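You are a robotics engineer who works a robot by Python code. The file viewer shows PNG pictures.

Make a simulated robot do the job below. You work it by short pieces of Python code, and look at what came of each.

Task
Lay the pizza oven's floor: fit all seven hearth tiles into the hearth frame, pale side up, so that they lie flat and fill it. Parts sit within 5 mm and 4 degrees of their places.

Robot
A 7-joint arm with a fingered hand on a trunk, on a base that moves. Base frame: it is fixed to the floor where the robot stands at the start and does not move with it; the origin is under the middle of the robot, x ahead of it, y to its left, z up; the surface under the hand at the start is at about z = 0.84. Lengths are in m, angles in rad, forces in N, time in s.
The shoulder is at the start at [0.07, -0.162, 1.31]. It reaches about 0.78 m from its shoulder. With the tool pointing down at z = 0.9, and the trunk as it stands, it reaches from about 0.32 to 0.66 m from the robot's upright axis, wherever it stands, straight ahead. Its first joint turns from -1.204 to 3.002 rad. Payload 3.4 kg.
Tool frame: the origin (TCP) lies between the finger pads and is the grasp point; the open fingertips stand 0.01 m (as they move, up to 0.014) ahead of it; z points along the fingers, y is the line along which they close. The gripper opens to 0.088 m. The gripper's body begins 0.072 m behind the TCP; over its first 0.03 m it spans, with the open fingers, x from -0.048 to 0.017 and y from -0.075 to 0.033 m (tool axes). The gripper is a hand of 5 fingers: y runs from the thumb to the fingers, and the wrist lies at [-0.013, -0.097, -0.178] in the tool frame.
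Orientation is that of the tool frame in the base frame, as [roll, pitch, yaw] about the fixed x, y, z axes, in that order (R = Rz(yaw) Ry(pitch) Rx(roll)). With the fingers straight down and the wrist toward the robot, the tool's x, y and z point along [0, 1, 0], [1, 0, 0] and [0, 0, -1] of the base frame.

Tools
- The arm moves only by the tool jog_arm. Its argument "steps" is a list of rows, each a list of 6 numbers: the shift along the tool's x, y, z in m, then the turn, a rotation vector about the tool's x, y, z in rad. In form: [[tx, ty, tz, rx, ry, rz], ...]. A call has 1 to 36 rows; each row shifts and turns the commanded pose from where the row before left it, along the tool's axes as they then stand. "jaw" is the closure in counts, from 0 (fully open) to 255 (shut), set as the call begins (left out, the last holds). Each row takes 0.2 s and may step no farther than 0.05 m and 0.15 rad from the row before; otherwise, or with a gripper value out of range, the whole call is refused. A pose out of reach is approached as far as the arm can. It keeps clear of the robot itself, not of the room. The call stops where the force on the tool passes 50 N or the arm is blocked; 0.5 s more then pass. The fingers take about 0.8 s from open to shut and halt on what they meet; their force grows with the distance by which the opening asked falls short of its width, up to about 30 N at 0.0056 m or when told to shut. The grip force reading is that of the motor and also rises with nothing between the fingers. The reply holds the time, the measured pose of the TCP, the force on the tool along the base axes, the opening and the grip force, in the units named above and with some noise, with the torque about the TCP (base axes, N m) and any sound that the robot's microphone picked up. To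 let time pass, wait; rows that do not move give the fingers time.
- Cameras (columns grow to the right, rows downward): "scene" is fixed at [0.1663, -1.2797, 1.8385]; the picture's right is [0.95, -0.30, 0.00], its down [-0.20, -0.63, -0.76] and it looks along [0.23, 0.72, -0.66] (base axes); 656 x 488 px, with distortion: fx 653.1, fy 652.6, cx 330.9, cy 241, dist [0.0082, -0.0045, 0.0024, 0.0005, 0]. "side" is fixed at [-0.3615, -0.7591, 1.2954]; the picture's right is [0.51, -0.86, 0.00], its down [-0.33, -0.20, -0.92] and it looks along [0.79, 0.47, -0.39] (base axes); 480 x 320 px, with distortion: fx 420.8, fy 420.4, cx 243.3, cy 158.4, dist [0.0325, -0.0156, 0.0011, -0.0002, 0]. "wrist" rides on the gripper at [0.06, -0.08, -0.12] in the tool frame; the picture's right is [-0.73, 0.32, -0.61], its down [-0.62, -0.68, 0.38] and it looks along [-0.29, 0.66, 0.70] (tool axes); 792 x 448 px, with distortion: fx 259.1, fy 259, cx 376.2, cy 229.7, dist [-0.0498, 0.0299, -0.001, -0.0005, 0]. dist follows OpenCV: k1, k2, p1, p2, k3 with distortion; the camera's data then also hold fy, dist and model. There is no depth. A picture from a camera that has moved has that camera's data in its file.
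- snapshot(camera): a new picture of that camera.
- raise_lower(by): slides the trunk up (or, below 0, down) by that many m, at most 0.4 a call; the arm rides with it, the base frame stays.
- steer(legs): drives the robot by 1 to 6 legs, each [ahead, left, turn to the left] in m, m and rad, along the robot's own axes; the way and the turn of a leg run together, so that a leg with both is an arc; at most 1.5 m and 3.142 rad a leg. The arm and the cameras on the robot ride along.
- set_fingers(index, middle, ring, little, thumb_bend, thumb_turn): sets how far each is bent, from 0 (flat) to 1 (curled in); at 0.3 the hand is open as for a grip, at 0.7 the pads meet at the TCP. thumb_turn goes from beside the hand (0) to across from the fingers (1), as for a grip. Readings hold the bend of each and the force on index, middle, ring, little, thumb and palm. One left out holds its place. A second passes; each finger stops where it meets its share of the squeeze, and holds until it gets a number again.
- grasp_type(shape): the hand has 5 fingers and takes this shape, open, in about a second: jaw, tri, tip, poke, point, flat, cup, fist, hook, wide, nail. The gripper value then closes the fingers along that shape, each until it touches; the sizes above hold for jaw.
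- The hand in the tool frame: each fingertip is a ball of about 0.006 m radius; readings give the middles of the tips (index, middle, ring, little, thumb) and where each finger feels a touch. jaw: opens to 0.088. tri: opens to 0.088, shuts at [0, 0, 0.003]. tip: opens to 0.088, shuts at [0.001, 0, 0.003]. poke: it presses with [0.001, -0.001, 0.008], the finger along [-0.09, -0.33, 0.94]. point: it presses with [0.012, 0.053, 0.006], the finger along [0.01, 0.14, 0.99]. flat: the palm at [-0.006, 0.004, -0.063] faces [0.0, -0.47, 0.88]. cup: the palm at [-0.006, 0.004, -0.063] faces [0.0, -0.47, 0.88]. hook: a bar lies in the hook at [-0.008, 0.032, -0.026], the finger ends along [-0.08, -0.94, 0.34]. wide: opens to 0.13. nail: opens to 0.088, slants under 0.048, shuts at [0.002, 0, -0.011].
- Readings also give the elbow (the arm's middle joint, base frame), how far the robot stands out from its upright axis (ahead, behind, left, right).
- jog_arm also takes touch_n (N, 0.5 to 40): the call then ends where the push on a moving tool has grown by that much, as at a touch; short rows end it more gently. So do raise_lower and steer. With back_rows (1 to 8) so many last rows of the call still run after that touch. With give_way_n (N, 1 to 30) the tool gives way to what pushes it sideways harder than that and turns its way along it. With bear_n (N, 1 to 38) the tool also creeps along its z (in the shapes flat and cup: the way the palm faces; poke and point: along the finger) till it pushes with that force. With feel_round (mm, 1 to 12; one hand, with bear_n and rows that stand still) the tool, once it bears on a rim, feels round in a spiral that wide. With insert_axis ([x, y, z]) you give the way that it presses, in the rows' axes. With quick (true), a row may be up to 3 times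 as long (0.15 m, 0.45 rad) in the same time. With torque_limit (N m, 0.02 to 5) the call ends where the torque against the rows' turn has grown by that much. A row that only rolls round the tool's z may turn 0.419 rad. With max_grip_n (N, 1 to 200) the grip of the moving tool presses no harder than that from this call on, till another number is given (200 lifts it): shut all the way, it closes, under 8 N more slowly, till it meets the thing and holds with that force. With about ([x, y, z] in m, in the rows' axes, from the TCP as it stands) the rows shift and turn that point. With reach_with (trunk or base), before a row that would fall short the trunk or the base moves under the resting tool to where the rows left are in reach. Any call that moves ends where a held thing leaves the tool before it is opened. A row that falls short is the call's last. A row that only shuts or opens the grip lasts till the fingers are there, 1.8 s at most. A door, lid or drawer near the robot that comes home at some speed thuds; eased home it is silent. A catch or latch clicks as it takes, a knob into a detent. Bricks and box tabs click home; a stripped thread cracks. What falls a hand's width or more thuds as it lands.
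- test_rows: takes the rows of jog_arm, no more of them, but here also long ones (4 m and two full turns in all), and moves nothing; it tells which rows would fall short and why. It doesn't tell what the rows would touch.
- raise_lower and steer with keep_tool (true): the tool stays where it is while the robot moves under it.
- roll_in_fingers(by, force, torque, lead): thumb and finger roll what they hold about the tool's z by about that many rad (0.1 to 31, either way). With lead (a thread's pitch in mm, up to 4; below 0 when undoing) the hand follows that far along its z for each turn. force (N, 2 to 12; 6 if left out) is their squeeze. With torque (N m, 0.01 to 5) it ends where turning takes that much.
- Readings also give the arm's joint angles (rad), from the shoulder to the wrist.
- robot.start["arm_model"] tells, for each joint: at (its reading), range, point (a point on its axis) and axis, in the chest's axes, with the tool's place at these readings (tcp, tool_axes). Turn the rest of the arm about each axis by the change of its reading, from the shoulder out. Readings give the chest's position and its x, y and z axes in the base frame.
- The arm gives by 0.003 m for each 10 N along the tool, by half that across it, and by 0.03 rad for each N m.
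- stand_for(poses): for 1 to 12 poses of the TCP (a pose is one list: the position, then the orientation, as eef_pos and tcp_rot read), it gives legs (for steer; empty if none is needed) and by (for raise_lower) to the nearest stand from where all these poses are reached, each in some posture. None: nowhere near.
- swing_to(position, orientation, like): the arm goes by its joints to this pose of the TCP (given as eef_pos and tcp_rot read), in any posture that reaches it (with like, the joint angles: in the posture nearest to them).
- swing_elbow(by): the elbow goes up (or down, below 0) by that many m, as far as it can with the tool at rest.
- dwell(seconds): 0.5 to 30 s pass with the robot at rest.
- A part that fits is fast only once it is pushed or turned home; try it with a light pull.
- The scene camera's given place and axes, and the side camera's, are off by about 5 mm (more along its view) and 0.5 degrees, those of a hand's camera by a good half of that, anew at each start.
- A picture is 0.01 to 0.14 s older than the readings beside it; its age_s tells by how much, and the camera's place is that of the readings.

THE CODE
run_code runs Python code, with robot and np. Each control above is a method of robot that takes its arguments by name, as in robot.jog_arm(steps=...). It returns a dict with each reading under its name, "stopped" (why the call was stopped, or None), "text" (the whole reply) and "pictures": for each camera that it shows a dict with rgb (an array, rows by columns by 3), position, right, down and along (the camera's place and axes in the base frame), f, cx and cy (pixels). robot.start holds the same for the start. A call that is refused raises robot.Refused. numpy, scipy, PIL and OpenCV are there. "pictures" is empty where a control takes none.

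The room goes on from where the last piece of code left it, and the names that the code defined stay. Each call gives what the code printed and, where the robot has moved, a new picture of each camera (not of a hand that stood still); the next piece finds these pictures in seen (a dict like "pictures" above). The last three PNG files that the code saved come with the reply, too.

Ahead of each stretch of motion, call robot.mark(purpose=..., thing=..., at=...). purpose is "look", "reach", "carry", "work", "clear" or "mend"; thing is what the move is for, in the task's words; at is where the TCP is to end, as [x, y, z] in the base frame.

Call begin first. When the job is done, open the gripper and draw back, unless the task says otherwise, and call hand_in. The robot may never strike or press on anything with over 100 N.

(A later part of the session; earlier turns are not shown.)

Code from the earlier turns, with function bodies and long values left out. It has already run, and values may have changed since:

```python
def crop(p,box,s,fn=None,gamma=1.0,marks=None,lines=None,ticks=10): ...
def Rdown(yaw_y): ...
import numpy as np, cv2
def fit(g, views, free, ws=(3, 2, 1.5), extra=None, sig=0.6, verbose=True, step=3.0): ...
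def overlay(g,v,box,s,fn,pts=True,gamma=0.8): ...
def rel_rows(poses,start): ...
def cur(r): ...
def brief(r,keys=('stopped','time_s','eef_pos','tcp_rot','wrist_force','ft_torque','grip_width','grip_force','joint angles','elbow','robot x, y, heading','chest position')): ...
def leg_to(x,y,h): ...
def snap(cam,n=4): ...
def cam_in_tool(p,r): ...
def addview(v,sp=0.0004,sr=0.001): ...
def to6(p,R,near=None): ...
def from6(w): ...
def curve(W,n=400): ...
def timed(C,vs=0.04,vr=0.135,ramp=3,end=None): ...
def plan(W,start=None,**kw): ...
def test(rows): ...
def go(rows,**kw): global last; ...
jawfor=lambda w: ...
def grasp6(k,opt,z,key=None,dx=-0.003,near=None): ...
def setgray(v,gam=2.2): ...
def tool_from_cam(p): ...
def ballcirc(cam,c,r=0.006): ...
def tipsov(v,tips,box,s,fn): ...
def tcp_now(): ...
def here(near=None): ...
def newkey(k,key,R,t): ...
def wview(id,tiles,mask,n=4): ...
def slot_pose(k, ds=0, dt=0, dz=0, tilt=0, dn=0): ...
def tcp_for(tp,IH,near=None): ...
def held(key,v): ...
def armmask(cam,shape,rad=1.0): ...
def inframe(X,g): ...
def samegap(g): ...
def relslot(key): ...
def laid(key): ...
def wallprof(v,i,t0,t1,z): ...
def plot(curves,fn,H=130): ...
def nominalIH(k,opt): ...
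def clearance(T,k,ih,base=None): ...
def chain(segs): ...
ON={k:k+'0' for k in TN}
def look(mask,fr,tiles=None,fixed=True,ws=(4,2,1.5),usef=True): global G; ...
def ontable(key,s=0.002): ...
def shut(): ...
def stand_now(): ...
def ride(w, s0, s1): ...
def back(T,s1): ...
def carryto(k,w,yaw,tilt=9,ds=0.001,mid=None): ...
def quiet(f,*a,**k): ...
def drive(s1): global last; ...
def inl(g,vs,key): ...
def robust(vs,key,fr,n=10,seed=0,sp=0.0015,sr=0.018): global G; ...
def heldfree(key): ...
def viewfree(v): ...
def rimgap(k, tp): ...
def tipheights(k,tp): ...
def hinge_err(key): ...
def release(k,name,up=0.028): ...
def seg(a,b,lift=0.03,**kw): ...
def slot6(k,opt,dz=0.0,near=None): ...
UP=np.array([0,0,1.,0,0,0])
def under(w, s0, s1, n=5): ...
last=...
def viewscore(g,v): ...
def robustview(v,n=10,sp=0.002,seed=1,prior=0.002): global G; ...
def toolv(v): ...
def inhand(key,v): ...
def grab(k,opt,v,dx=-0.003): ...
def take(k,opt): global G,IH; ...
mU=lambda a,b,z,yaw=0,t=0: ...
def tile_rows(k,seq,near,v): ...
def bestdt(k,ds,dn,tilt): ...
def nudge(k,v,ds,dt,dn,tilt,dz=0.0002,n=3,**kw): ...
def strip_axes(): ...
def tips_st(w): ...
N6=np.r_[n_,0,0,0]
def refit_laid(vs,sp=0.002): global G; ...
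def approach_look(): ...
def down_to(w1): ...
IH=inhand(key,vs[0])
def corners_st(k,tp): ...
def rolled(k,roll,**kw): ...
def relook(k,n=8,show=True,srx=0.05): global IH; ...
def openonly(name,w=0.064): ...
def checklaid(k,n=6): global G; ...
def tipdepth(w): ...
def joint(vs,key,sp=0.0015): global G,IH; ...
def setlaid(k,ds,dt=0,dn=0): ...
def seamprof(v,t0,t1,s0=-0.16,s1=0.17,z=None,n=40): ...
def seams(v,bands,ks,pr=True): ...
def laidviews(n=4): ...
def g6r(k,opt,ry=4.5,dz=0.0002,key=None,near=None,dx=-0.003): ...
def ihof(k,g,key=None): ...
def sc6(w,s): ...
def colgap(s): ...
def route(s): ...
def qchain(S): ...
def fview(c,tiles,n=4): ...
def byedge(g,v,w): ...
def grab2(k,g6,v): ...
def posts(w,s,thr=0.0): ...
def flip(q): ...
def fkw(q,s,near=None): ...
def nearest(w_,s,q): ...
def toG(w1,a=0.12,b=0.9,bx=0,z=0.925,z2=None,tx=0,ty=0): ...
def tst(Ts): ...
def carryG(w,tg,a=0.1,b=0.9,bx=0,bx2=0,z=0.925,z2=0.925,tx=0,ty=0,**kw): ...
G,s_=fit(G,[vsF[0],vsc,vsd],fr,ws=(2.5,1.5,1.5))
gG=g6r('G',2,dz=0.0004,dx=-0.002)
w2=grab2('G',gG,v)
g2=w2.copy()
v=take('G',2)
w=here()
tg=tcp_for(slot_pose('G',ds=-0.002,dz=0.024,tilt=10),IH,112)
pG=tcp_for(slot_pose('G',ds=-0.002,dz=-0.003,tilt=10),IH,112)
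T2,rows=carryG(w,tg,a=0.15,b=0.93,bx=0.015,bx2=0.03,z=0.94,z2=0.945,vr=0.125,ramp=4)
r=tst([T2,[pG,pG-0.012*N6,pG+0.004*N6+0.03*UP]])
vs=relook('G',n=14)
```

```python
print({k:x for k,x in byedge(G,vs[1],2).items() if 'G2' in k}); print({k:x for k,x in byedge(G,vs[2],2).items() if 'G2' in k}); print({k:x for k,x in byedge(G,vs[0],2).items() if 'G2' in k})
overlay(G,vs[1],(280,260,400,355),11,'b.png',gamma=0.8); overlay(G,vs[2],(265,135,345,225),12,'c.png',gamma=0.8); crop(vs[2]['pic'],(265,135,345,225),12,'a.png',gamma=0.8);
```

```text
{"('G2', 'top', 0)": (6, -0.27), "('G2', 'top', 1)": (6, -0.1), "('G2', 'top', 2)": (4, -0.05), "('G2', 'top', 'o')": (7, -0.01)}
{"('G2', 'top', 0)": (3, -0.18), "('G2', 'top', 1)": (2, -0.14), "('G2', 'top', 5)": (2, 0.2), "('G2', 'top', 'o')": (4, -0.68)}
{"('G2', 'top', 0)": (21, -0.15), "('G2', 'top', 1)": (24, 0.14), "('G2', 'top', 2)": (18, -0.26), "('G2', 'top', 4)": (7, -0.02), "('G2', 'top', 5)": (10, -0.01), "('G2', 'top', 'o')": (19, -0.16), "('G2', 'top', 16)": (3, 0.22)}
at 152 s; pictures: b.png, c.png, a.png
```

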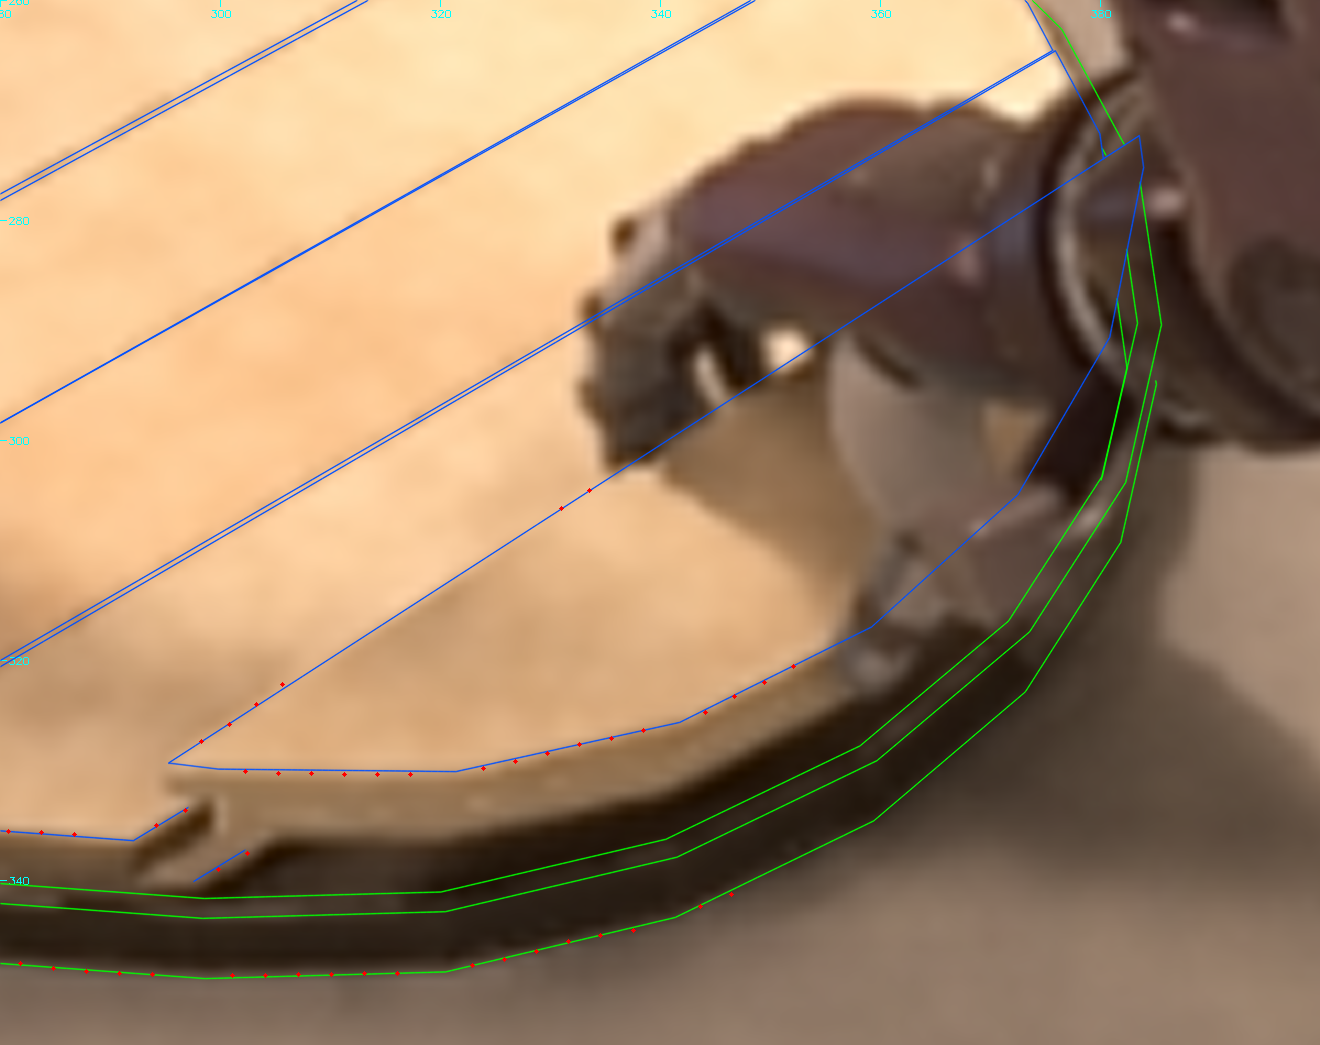

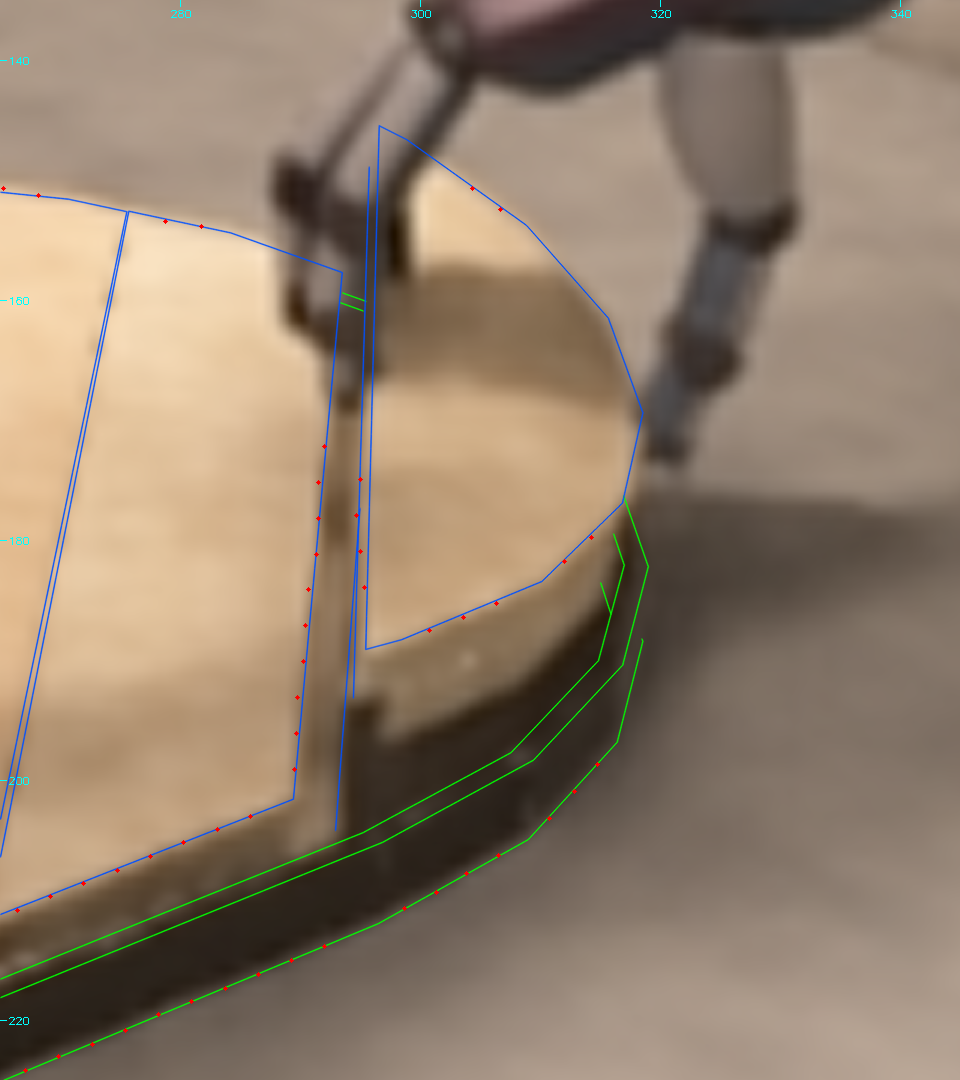

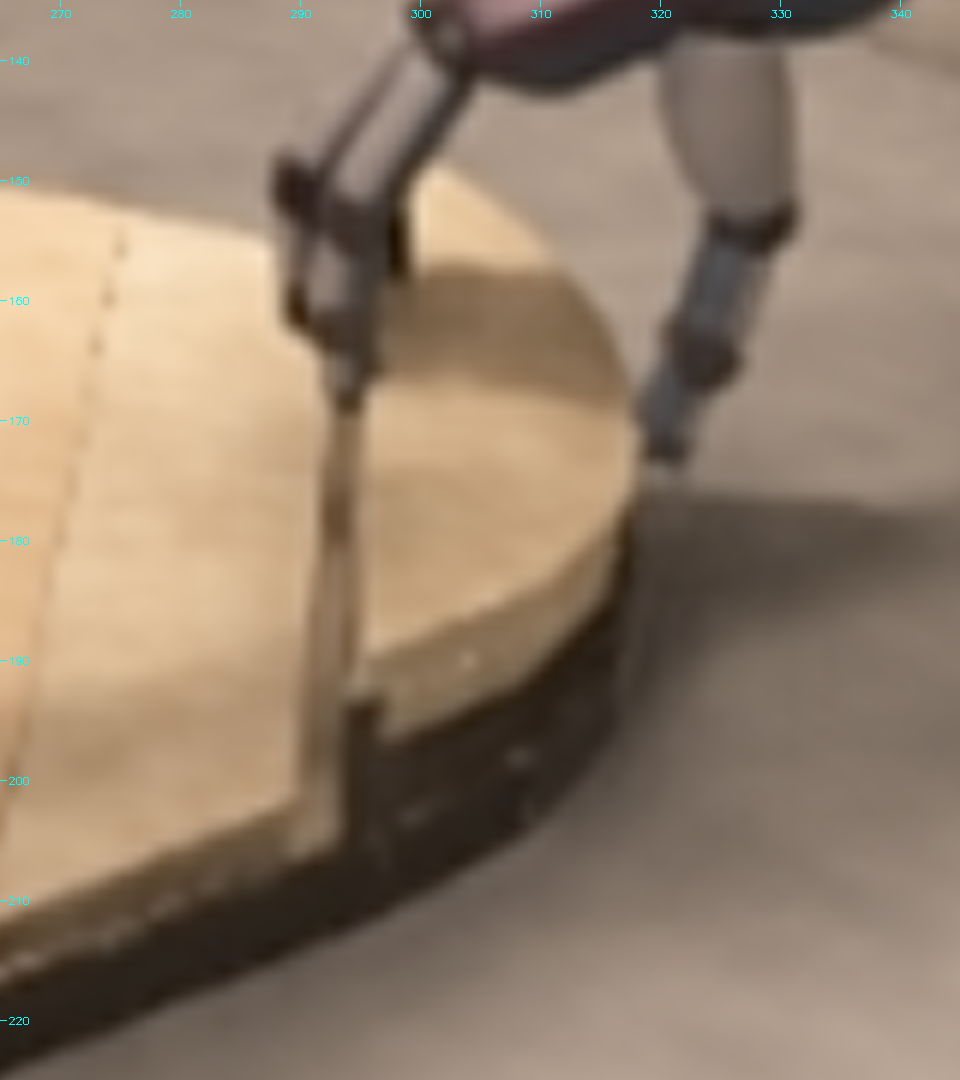

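```python
ds,dn,tl=-0.0021,-0.1,10.5
dt=bestdt('G',ds,dn,tl)
seq=[dict(ds=-0.001,dt=0.0003,dz=0.021,tilt=10.2,dn=0.45)]+[dict(ds=ds,dt=dt,dz=z,tilt=tl,dn=dn) for z in(0.018,0.0145,0.011,0.0075,0.0045,0.0025,0.001,-0.0005,-0.002)]
T,rows=tile_rows('G',seq,112,vs[0]); 
wv=to6(*toolv(vs[0]),112); T[0]=(wv+T[1])/2; rows=rel_rows([from6(x) for x in T],toolv(vs[0])); print(np.round(rows,4)[:3],test(rows))
go(rows,touch_n=2.5); print(last['finger forces'],last['touch'])
vs=relook('G',n=14); overlay(G,vs[1],(280,260,400,355),11,'b.png',gamma=0.8); overlay(G,vs[2],(265,135,345,225),12,'c.png',gamma=0.8)
```

```text
dt -0.25 {0: np.float64(2.3), 1: np.float64(2.2), 2: np.float64(2.0), 3: np.float64(2.0), 4: np.float64(2.2), 5: np.float64(2.3), 6: np.float64(3.2), 16: np.float64(2.8)} {0: np.float64(3.7), 1: np.float64(4.0), 2: np.float64(4.1), 3: np.float64(4.1), 4: np.float64(4.0), 5: np.float64(3.7), 6: np.float64(3.4), 16: np.float64(3.6)} tips [ 2.6  0.5  1.9 10.  -8.3]
[[-0.0004  0.0004  0.0029 -0.0059  0.0104  0.0115]
 [-0.0004  0.0004  0.0029 -0.006   0.0103  0.0115]
 [-0.0004 -0.0006  0.0034  0.      0.      0.    ]] every row is in reach
stopped stopped in row 10: the force on the tool changed by as much as was asked; the commanded pose now lies on the row's line, as far along as the tool got | time_s 154.9 | eef_pos [0.4786, -0.432, 0.8718] | tcp_rot [2.964, -0.104, -2.737] | wrist_force [-0.3, -0.7, -4.0] | ft_torque [0.0, -0.03, 0.06] | grip_width 0.0377 | grip_force 30.0 | joint angles [0.583, 1.466, -2.318, 1.059, 0.614, 1.26, 0.283] | elbow [0.4456, -0.4478, 1.2545] | robot x, y, heading [0.0013, -0.3001, 1.085] | chest position [-0.0022, -0.3066, 1.3087]
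[15.0, 9.2, 3.8, 0.0, 28.7, 0.0] [[0.0044, 0.0262, 0.0024], [-0.0082, 0.0265, 0.0027], [-0.0233, 0.0256, -0.0004], None, [0.0004, -0.0271, 0.0019]]
scores [167, 167, 167, 167, 167, 167, 167, 167, 167, 167, 167, 167, 167, 167]
w57 303 mad 0.21; sc 151 mad 0.14; sd 74 mad 0.11; 
in hand [-0.0051  0.0005  0.0224] change mm [-0.2 -0.5 -0.2] [-0.43 -0.38  0.15] view [-0.2, -0.2, -1.5, -0.1, 0.6, 0.6]
G2 hinge ds,dt,dz mm [-2.8 -0.1  1.1] yaw 0.25 roll -0.62 tilt 10.40 rim {0: np.float64(2.9), 1: np.float64(2.9), 2: np.float64(2.9), 3: np.float64(3.2), 4: np.float64(3.1), 5: np.float64(3.2), 6: np.float64(4.0), 16: np.float64(3.2)} tips [ 3.7  1.6  2.9 10.9 -7.5]
at 155 s; pictures: scene, wrist, side, a.png, b.png, c.png
```

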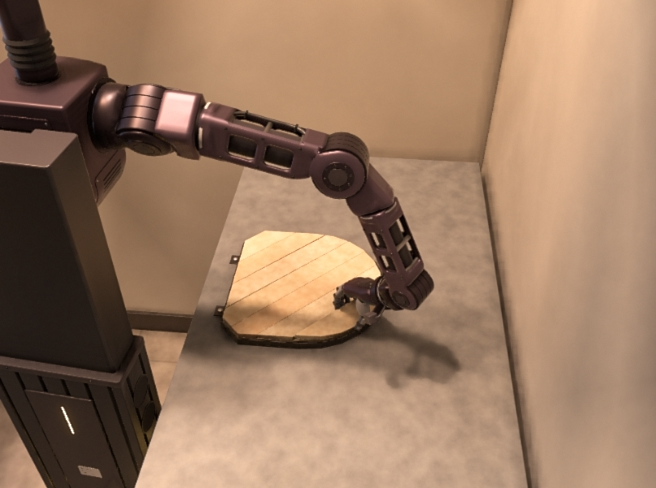

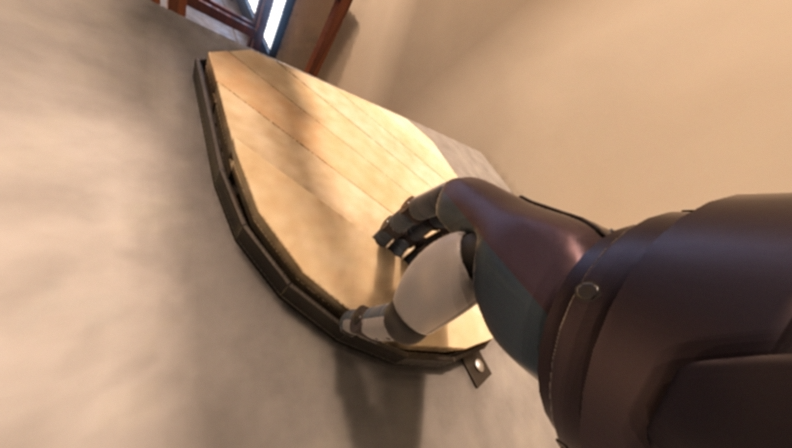

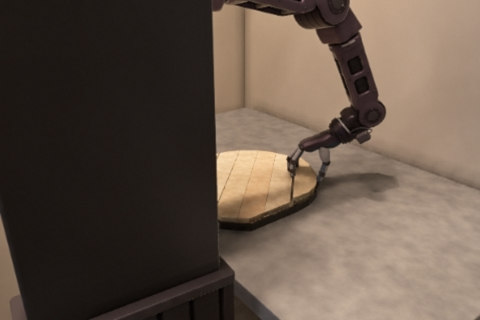

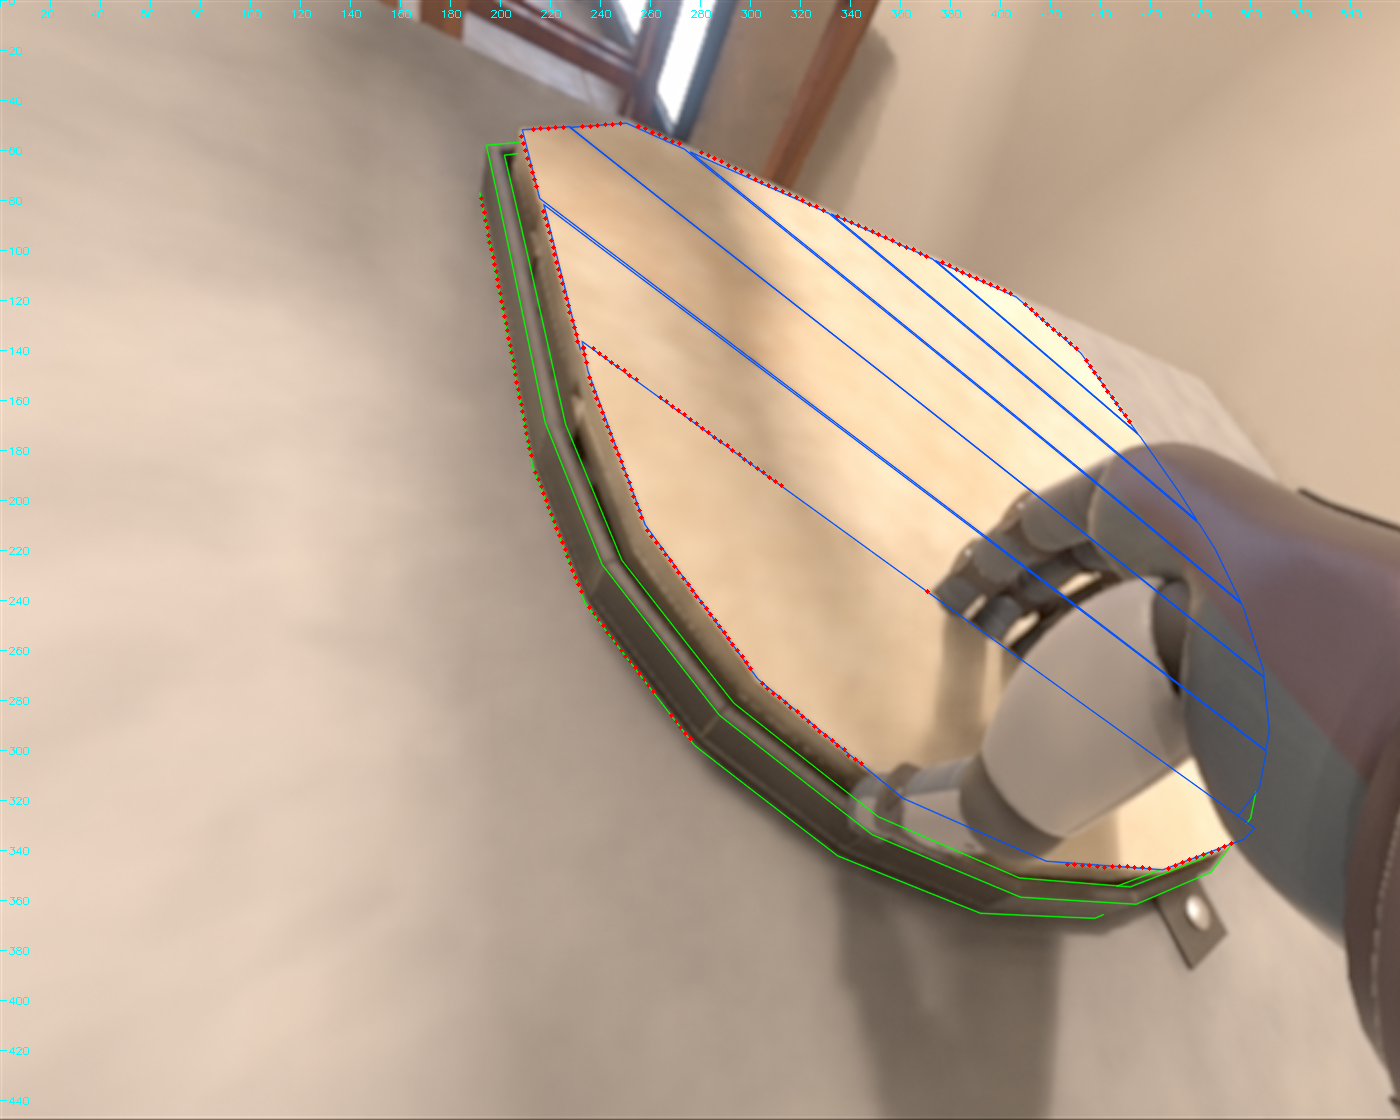

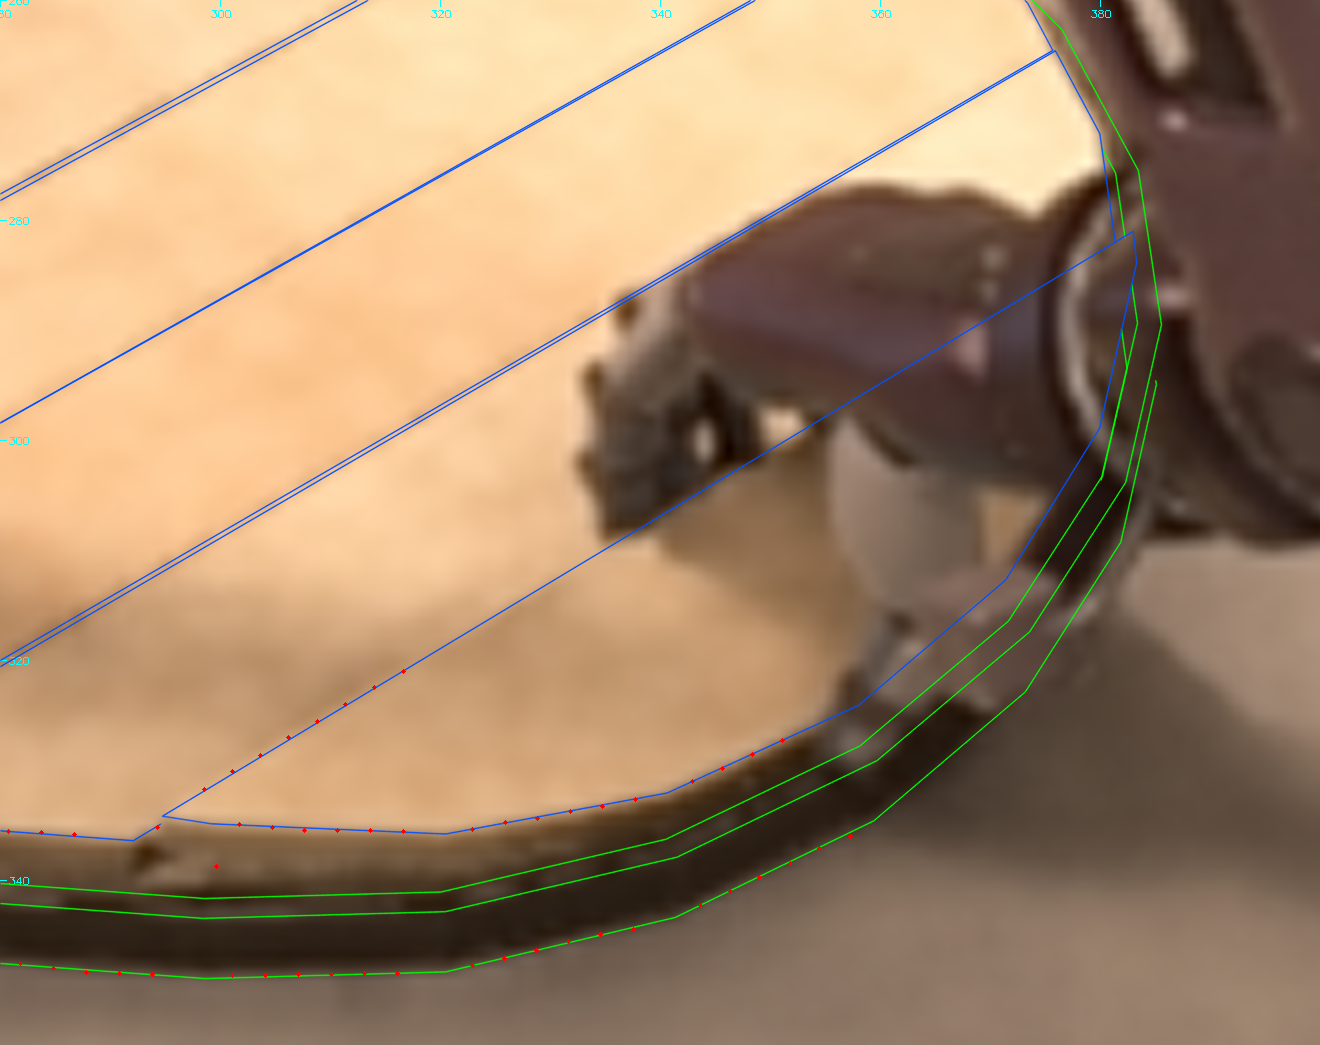

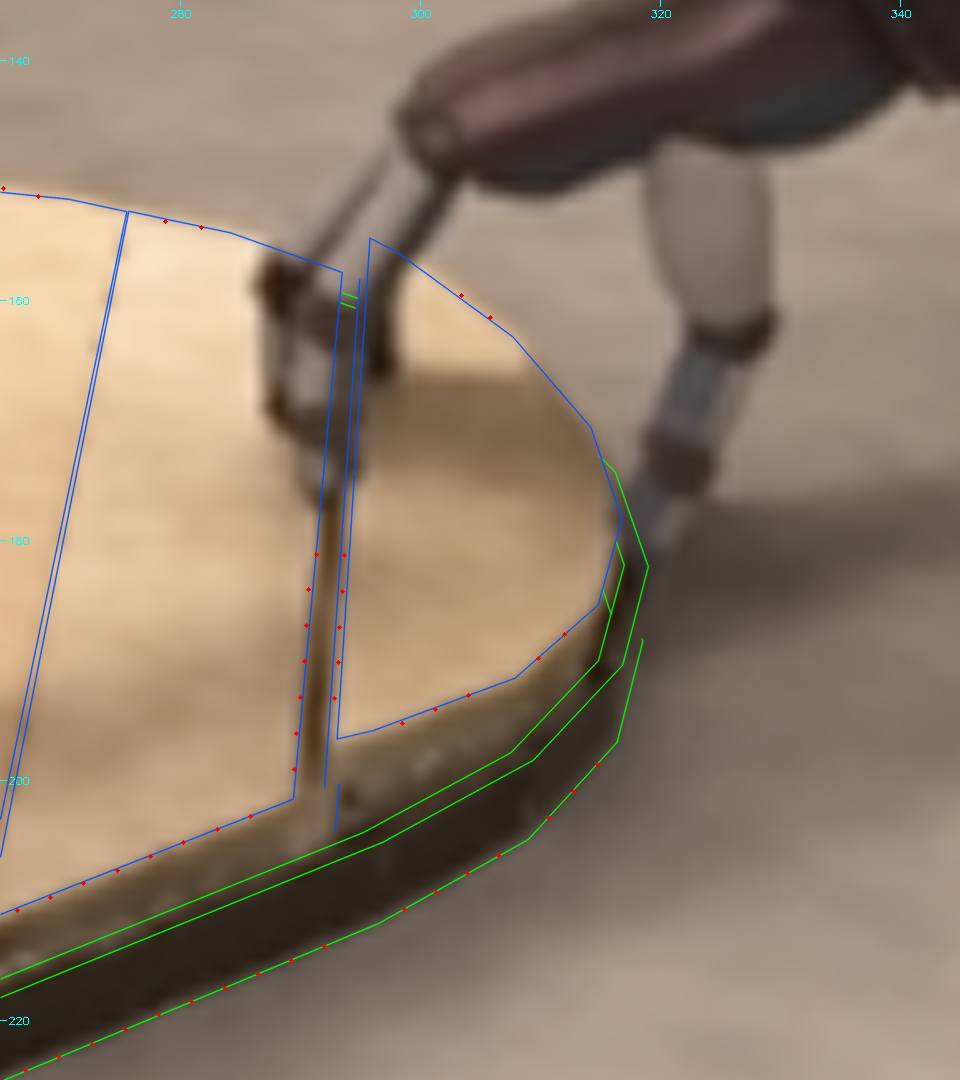

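```python
openonly('seventh hearth tile',w=0.067); vs,(d,rv)=checklaid('G'); print((tips_st(to6(*toolv(vs[0])))*1000).round(1))
seams(vs[0],[(-0.11,-0.09),(-0.09,-0.06),(-0.06,-0.03),(0.07,0.10)],'EFG'); seams(vs[2],[(-0.10,-0.07),(-0.07,-0.03)],'EFG');  seams(vs[1],[(-0.10,-0.07),(-0.07,-0.04)],'EFG');
```

```text
stopped None | time_s 156.1 | eef_pos [0.4774, -0.4321, 0.8727] | tcp_rot [2.964, -0.104, -2.737] | wrist_force [-0.1, -0.3, 0.0] | ft_torque [0.03, 0.03, 0.0] | grip_width 0.0666 | grip_force 0.1 | joint angles [0.583, 1.466, -2.316, 1.061, 0.614, 1.26, 0.281] | elbow [0.4456, -0.4478, 1.2545] | robot x, y, heading [0.0013, -0.3001, 1.085] | chest position [-0.0027, -0.3065, 1.3087]
[0.0, 0.0, 0.0, 0.1, 0.0, 0.0] []
[361, 360, 308, 295, 294, 268]
w58 270 mad 0.16; sc 141 mad 0.16; sd 66 mad 0.09; 
A9 ds,dt,dz mm [-1.  0.  0.] rot(n,t,z) deg [ 0.    0.   -0.29]
B9 ds,dt,dz mm [-1.6 -0.1  0. ] rot(n,t,z) deg [ 0.    0.   -0.07]
C9 ds,dt,dz mm [-1.6  0.3  0. ] rot(n,t,z) deg [ 0.    0.   -0.19]
D9 ds,dt,dz mm [-1.7  0.   0. ] rot(n,t,z) deg [ 0.    0.   -0.12]
E9 ds,dt,dz mm [-2.  -0.5  0. ] rot(n,t,z) deg [ 0.    0.   -0.22]
F9 ds,dt,dz mm [-2.7  0.1  0. ] rot(n,t,z) deg [ 0.    0.   -0.02]
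G9 ds,dt,dz mm [-1.3  0.5 -0. ] rot(n,t,z) deg [-0.03  0.14 -0.07]
[[ 95.4  -8.4  10.6]
 [ 93.8   5.5   9.6]
 [ 93.9  19.5  12.1]
 [ 95.9  34.   22.1]
 [174.4  -4.   -2.1]]
wr (-0.11, -0.09) E-4.1|F-2.0 w3.6 d20 ; F-3.0|G-2.3 w2.4 d82
wr (-0.09, -0.06) E-4.1|F-2.5 w3.1 d19 ; F-2.9|G-2.0 w2.6 d76
wr (-0.06, -0.03) E-4.1|F-2.3 w3.3 d18 ; F-2.8|G-1.9 w2.6 d86
wr (0.07, 0.1) F-2.4|G-0.8 w3.3 d76
sd (-0.1, -0.07) E-4.0|F-1.7 w3.8 d15 ; F-3.9|G-1.9 w3.7 d52
sd (-0.07, -0.03) E-4.5|F-2.5 w3.5 d13 ; F-3.6|G-1.5 w3.8 d59
sc (-0.1, -0.07) E-4.1|F-2.0 w3.6 d16 ; F-3.7|G-1.6 w3.8 d49
sc (-0.07, -0.04) E-4.4|F-2.1 w3.8 d18 ; F-3.6|G-1.4 w3.9 d57
at 156 s; pictures: scene, wrist, side, a.png, b.png, c.png
```

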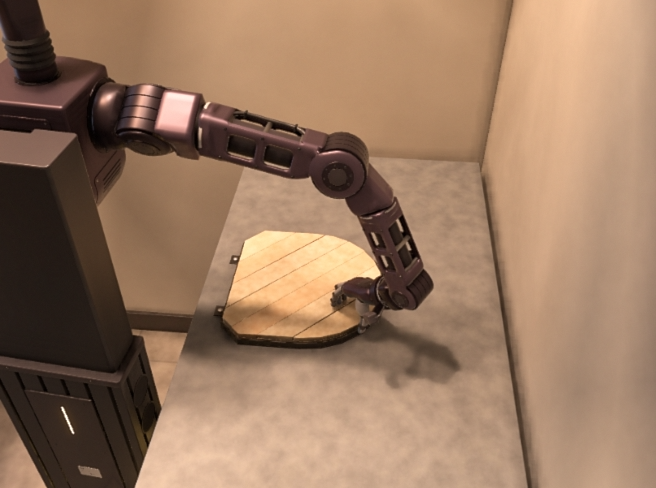

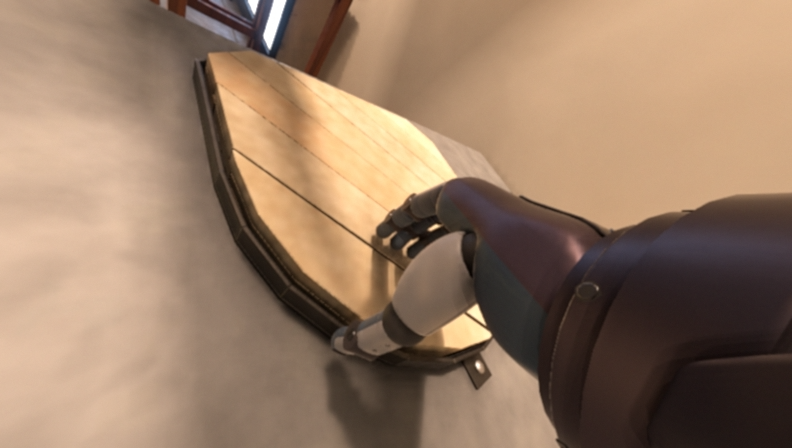

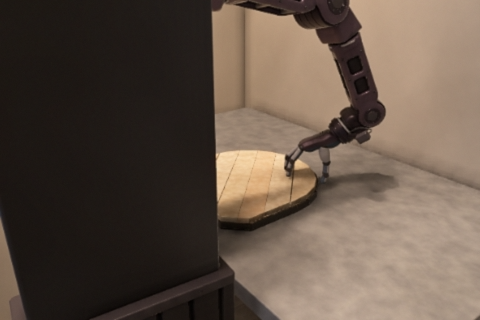

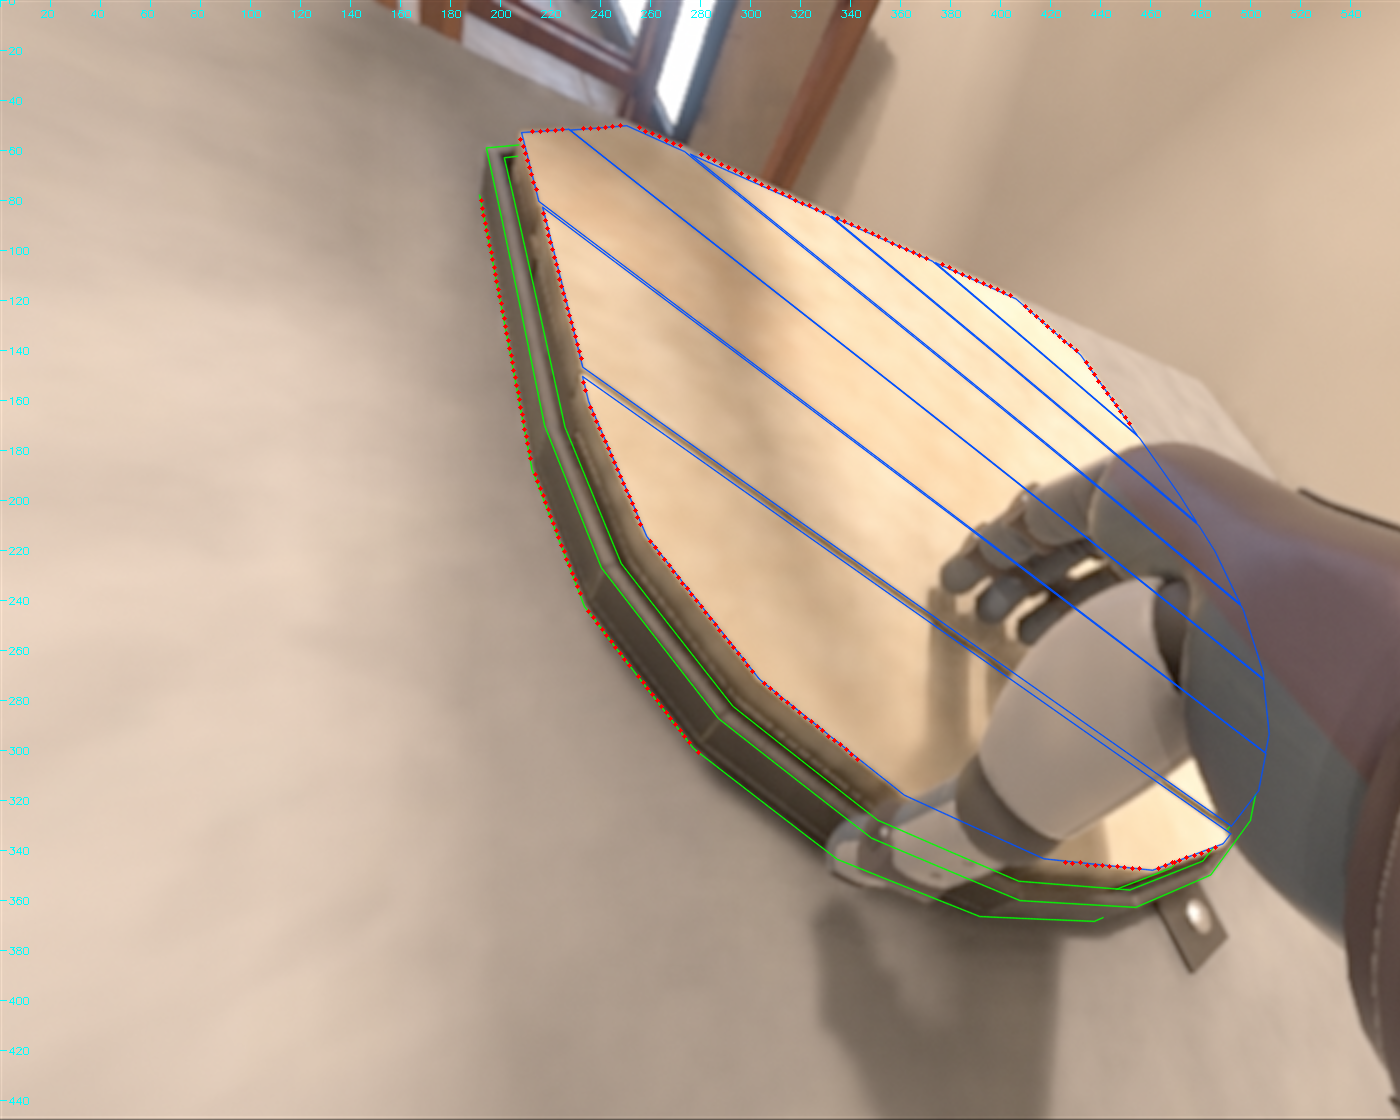

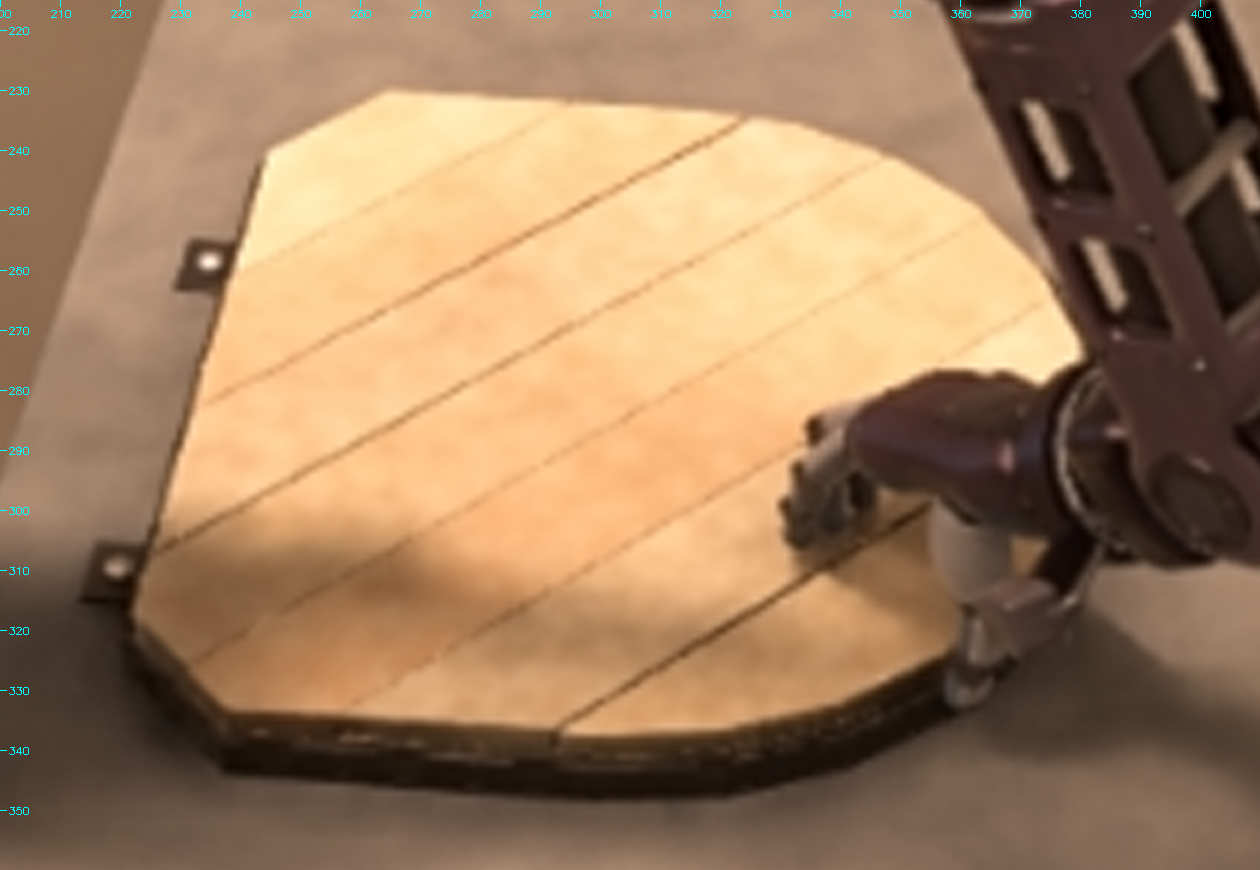

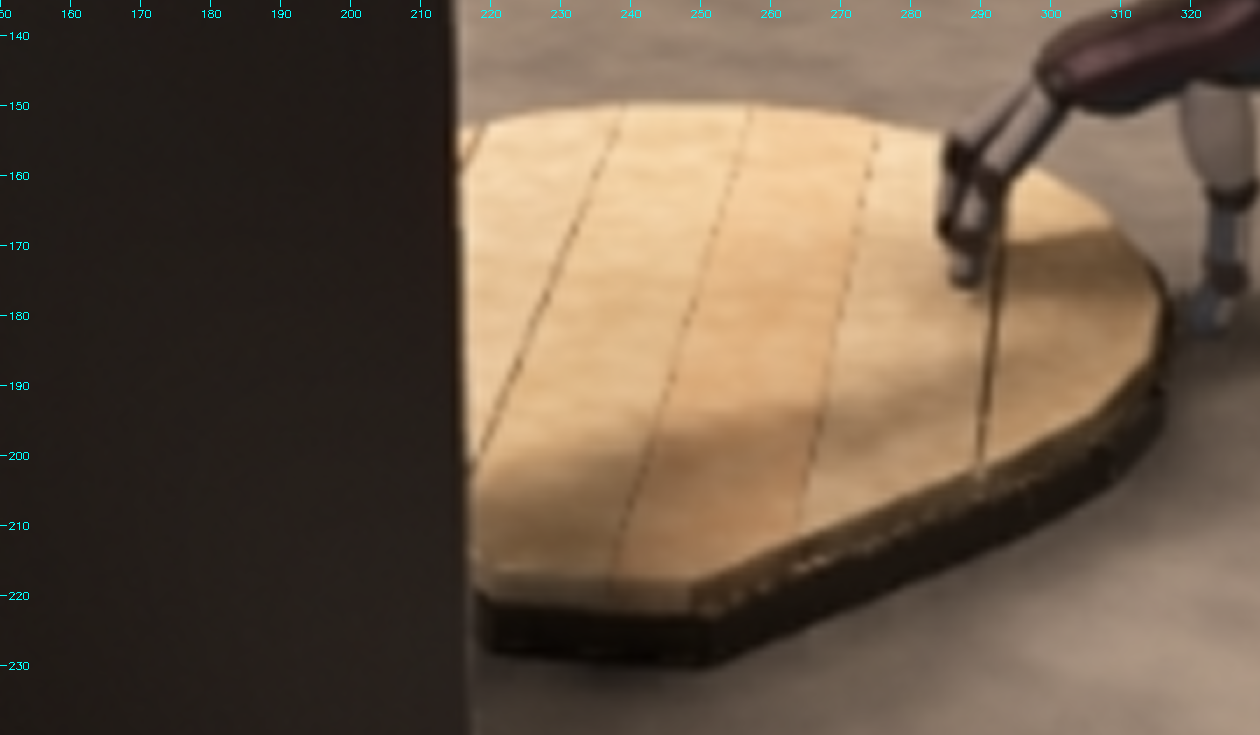

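```python
w=here(112); w1=w+0.15*UP+0.015*N6
T,rows=plan([w+0.04*UP+0.003*N6,w1],start=w,vs=0.035,ramp=3); r=test(rows); print(r); assert str(r).startswith('every')
robot.mark(purpose='clear',thing='seventh hearth tile',at=[float(x) for x in w1[:3]])
go(rows,jaw=0)
vs=laidviews(8); fr=viewfree(vs[0])
for t in ON.values(): fr.update({t+'x':(G[t+'x'],0.002),t+'y':(G[t+'y'],0.002),t+'n':(G[t+'n'],.01)})
G,s_=fit(G,vs,fr,ws=(2.5,1.5,1.5))
for t in ON.values(): relslot(t)
seams(vs[1],[(0.03,0.06),(-0.03,0.03),(-0.09,-0.05)],'ABCDEFG'); seams(vs[2],[(0.05,0.09),(-0.03,0.03),(-0.09,-0.05)],'CDEFG'); seams(vs[0],[(-0.09,-0.06),(-0.06,-0.03)],'ABCDEFG')
overlay(G,vs[0],(120,100,560,448),3.2,'a.png',gamma=0.8); crop(vs[1]['pic'],(200,215,410,360),6,'b.png'); crop(vs[2]['pic'],(205,135,330,240),9,'c.png');
```

```text
every row is in reach
stopped None | time_s 158.0 | eef_pos [0.4839, -0.4446, 1.0227] | tcp_rot [2.964, -0.104, -2.735] | wrist_force [0.3, -0.2, -1.6] | ft_torque [0.0, -0.01, 0.0] | grip_width 0.0875 | grip_force 0.0 | joint angles [0.539, 1.965, -1.887, 1.417, 0.161, 1.237, 0.581] | elbow [0.4028, -0.5048, 1.3918] | robot x, y, heading [0.0013, -0.3001, 1.087] | chest position [-0.0028, -0.3052, 1.3139]
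scores [149, 149, 149, 149, 149, 149] view [-0.6, 0.8, -1.3, -0.3, -0.4, 0.1]
w59 165 mad 0.09; sc 157 mad 0.12; sd 70 mad 0.07; 
A9 ds,dt,dz mm [-1.1  0.1  0. ] rot(n,t,z) deg [ 0.    0.   -0.09]
B9 ds,dt,dz mm [-1.7  0.   0. ] rot(n,t,z) deg [ 0.    0.   -0.08]
C9 ds,dt,dz mm [-1.6  0.5  0. ] rot(n,t,z) deg [ 0.    0.   -0.13]
D9 ds,dt,dz mm [-1.4  0.1  0. ] rot(n,t,z) deg [ 0.    0.   -0.04]
E9 ds,dt,dz mm [-2.2 -0.3  0. ] rot(n,t,z) deg [ 0.    0.   -0.14]
F9 ds,dt,dz mm [-3.2  0.3  0. ] rot(n,t,z) deg [0.   0.   0.08]
G9 ds,dt,dz mm [-1.7  0.2  0. ] rot(n,t,z) deg [ 0.    0.   -0.19]
sc (0.03, 0.06) A-2.9|B+0.4 w5.2 d11 ; B-3.1|C-0.3 w4.4 d45 ; C-3.0|D-0.4 w4.2 d23 ; D-3.7|E-0.4 w4.0 d10 ; E-4.1|F-1.7 w3.9 d13 ; F-3.2|G-0.9 w4.0 d101
sc (-0.03, 0.03) A-3.1|B-0.6 w4.4 d9 ; B-3.3|C-0.6 w4.3 d39 ; C-3.4|D-0.7 w4.3 d30 ; D-4.0|E-0.8 w3.9 d15 ; E-4.5|F-2.2 w3.8 d19 ; F-3.5|G-1.3 w3.9 d91
sc (-0.09, -0.05) B-3.2|C-0.7 w4.1 d27 ; C-3.4|D-0.9 w4.1 d40 ; D-4.2|E-0.8 w4.1 d14 ; E-4.4|F-1.8 w4.1 d19 ; F-3.7|G-1.6 w3.8 d78
sd (0.05, 0.09) C-3.1|D-0.4 w4.3 d21 ; D-3.5|E-0.4 w3.8 d15 ; E-4.4|F-2.0 w3.9 d16 ; F-3.4|G-0.4 w4.7 d85
sd (-0.03, 0.03) C-3.1|D-0.6 w4.1 d35 ; D-3.8|E-0.6 w3.9 d14 ; E-4.1|F-2.1 w3.5 d13 ; F-3.2|G-1.0 w3.9 d84
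sd (-0.09, -0.05) C-3.2|D-0.9 w3.9 d38 ; D-3.7|E-0.7 w3.7 d16 ; E-4.5|F-1.8 w4.2 d13 ; F-3.7|G-1.9 w3.5 d78
wr (-0.09, -0.06) B-3.6|C+0.4 w5.6 d13 ; C-3.4|D-0.5 w4.5 d28 ; D-3.8|E-0.6 w3.9 d14 ; E-3.9|F-2.2 w3.2 d21 ; F-3.2|G-2.3 w2.6 d105
wr (-0.06, -0.03) B-3.8|C-0.1 w5.3 d13 ; C-3.3|D-0.6 w4.3 d21 ; D-4.2|E-1.0 w3.9 d9 ; E-3.8|F-2.4 w2.9 d20 ; F-3.0|G-2.1 w2.6 d116
at 158 s; pictures: scene, wrist, side, a.png, b.png, c.png
```

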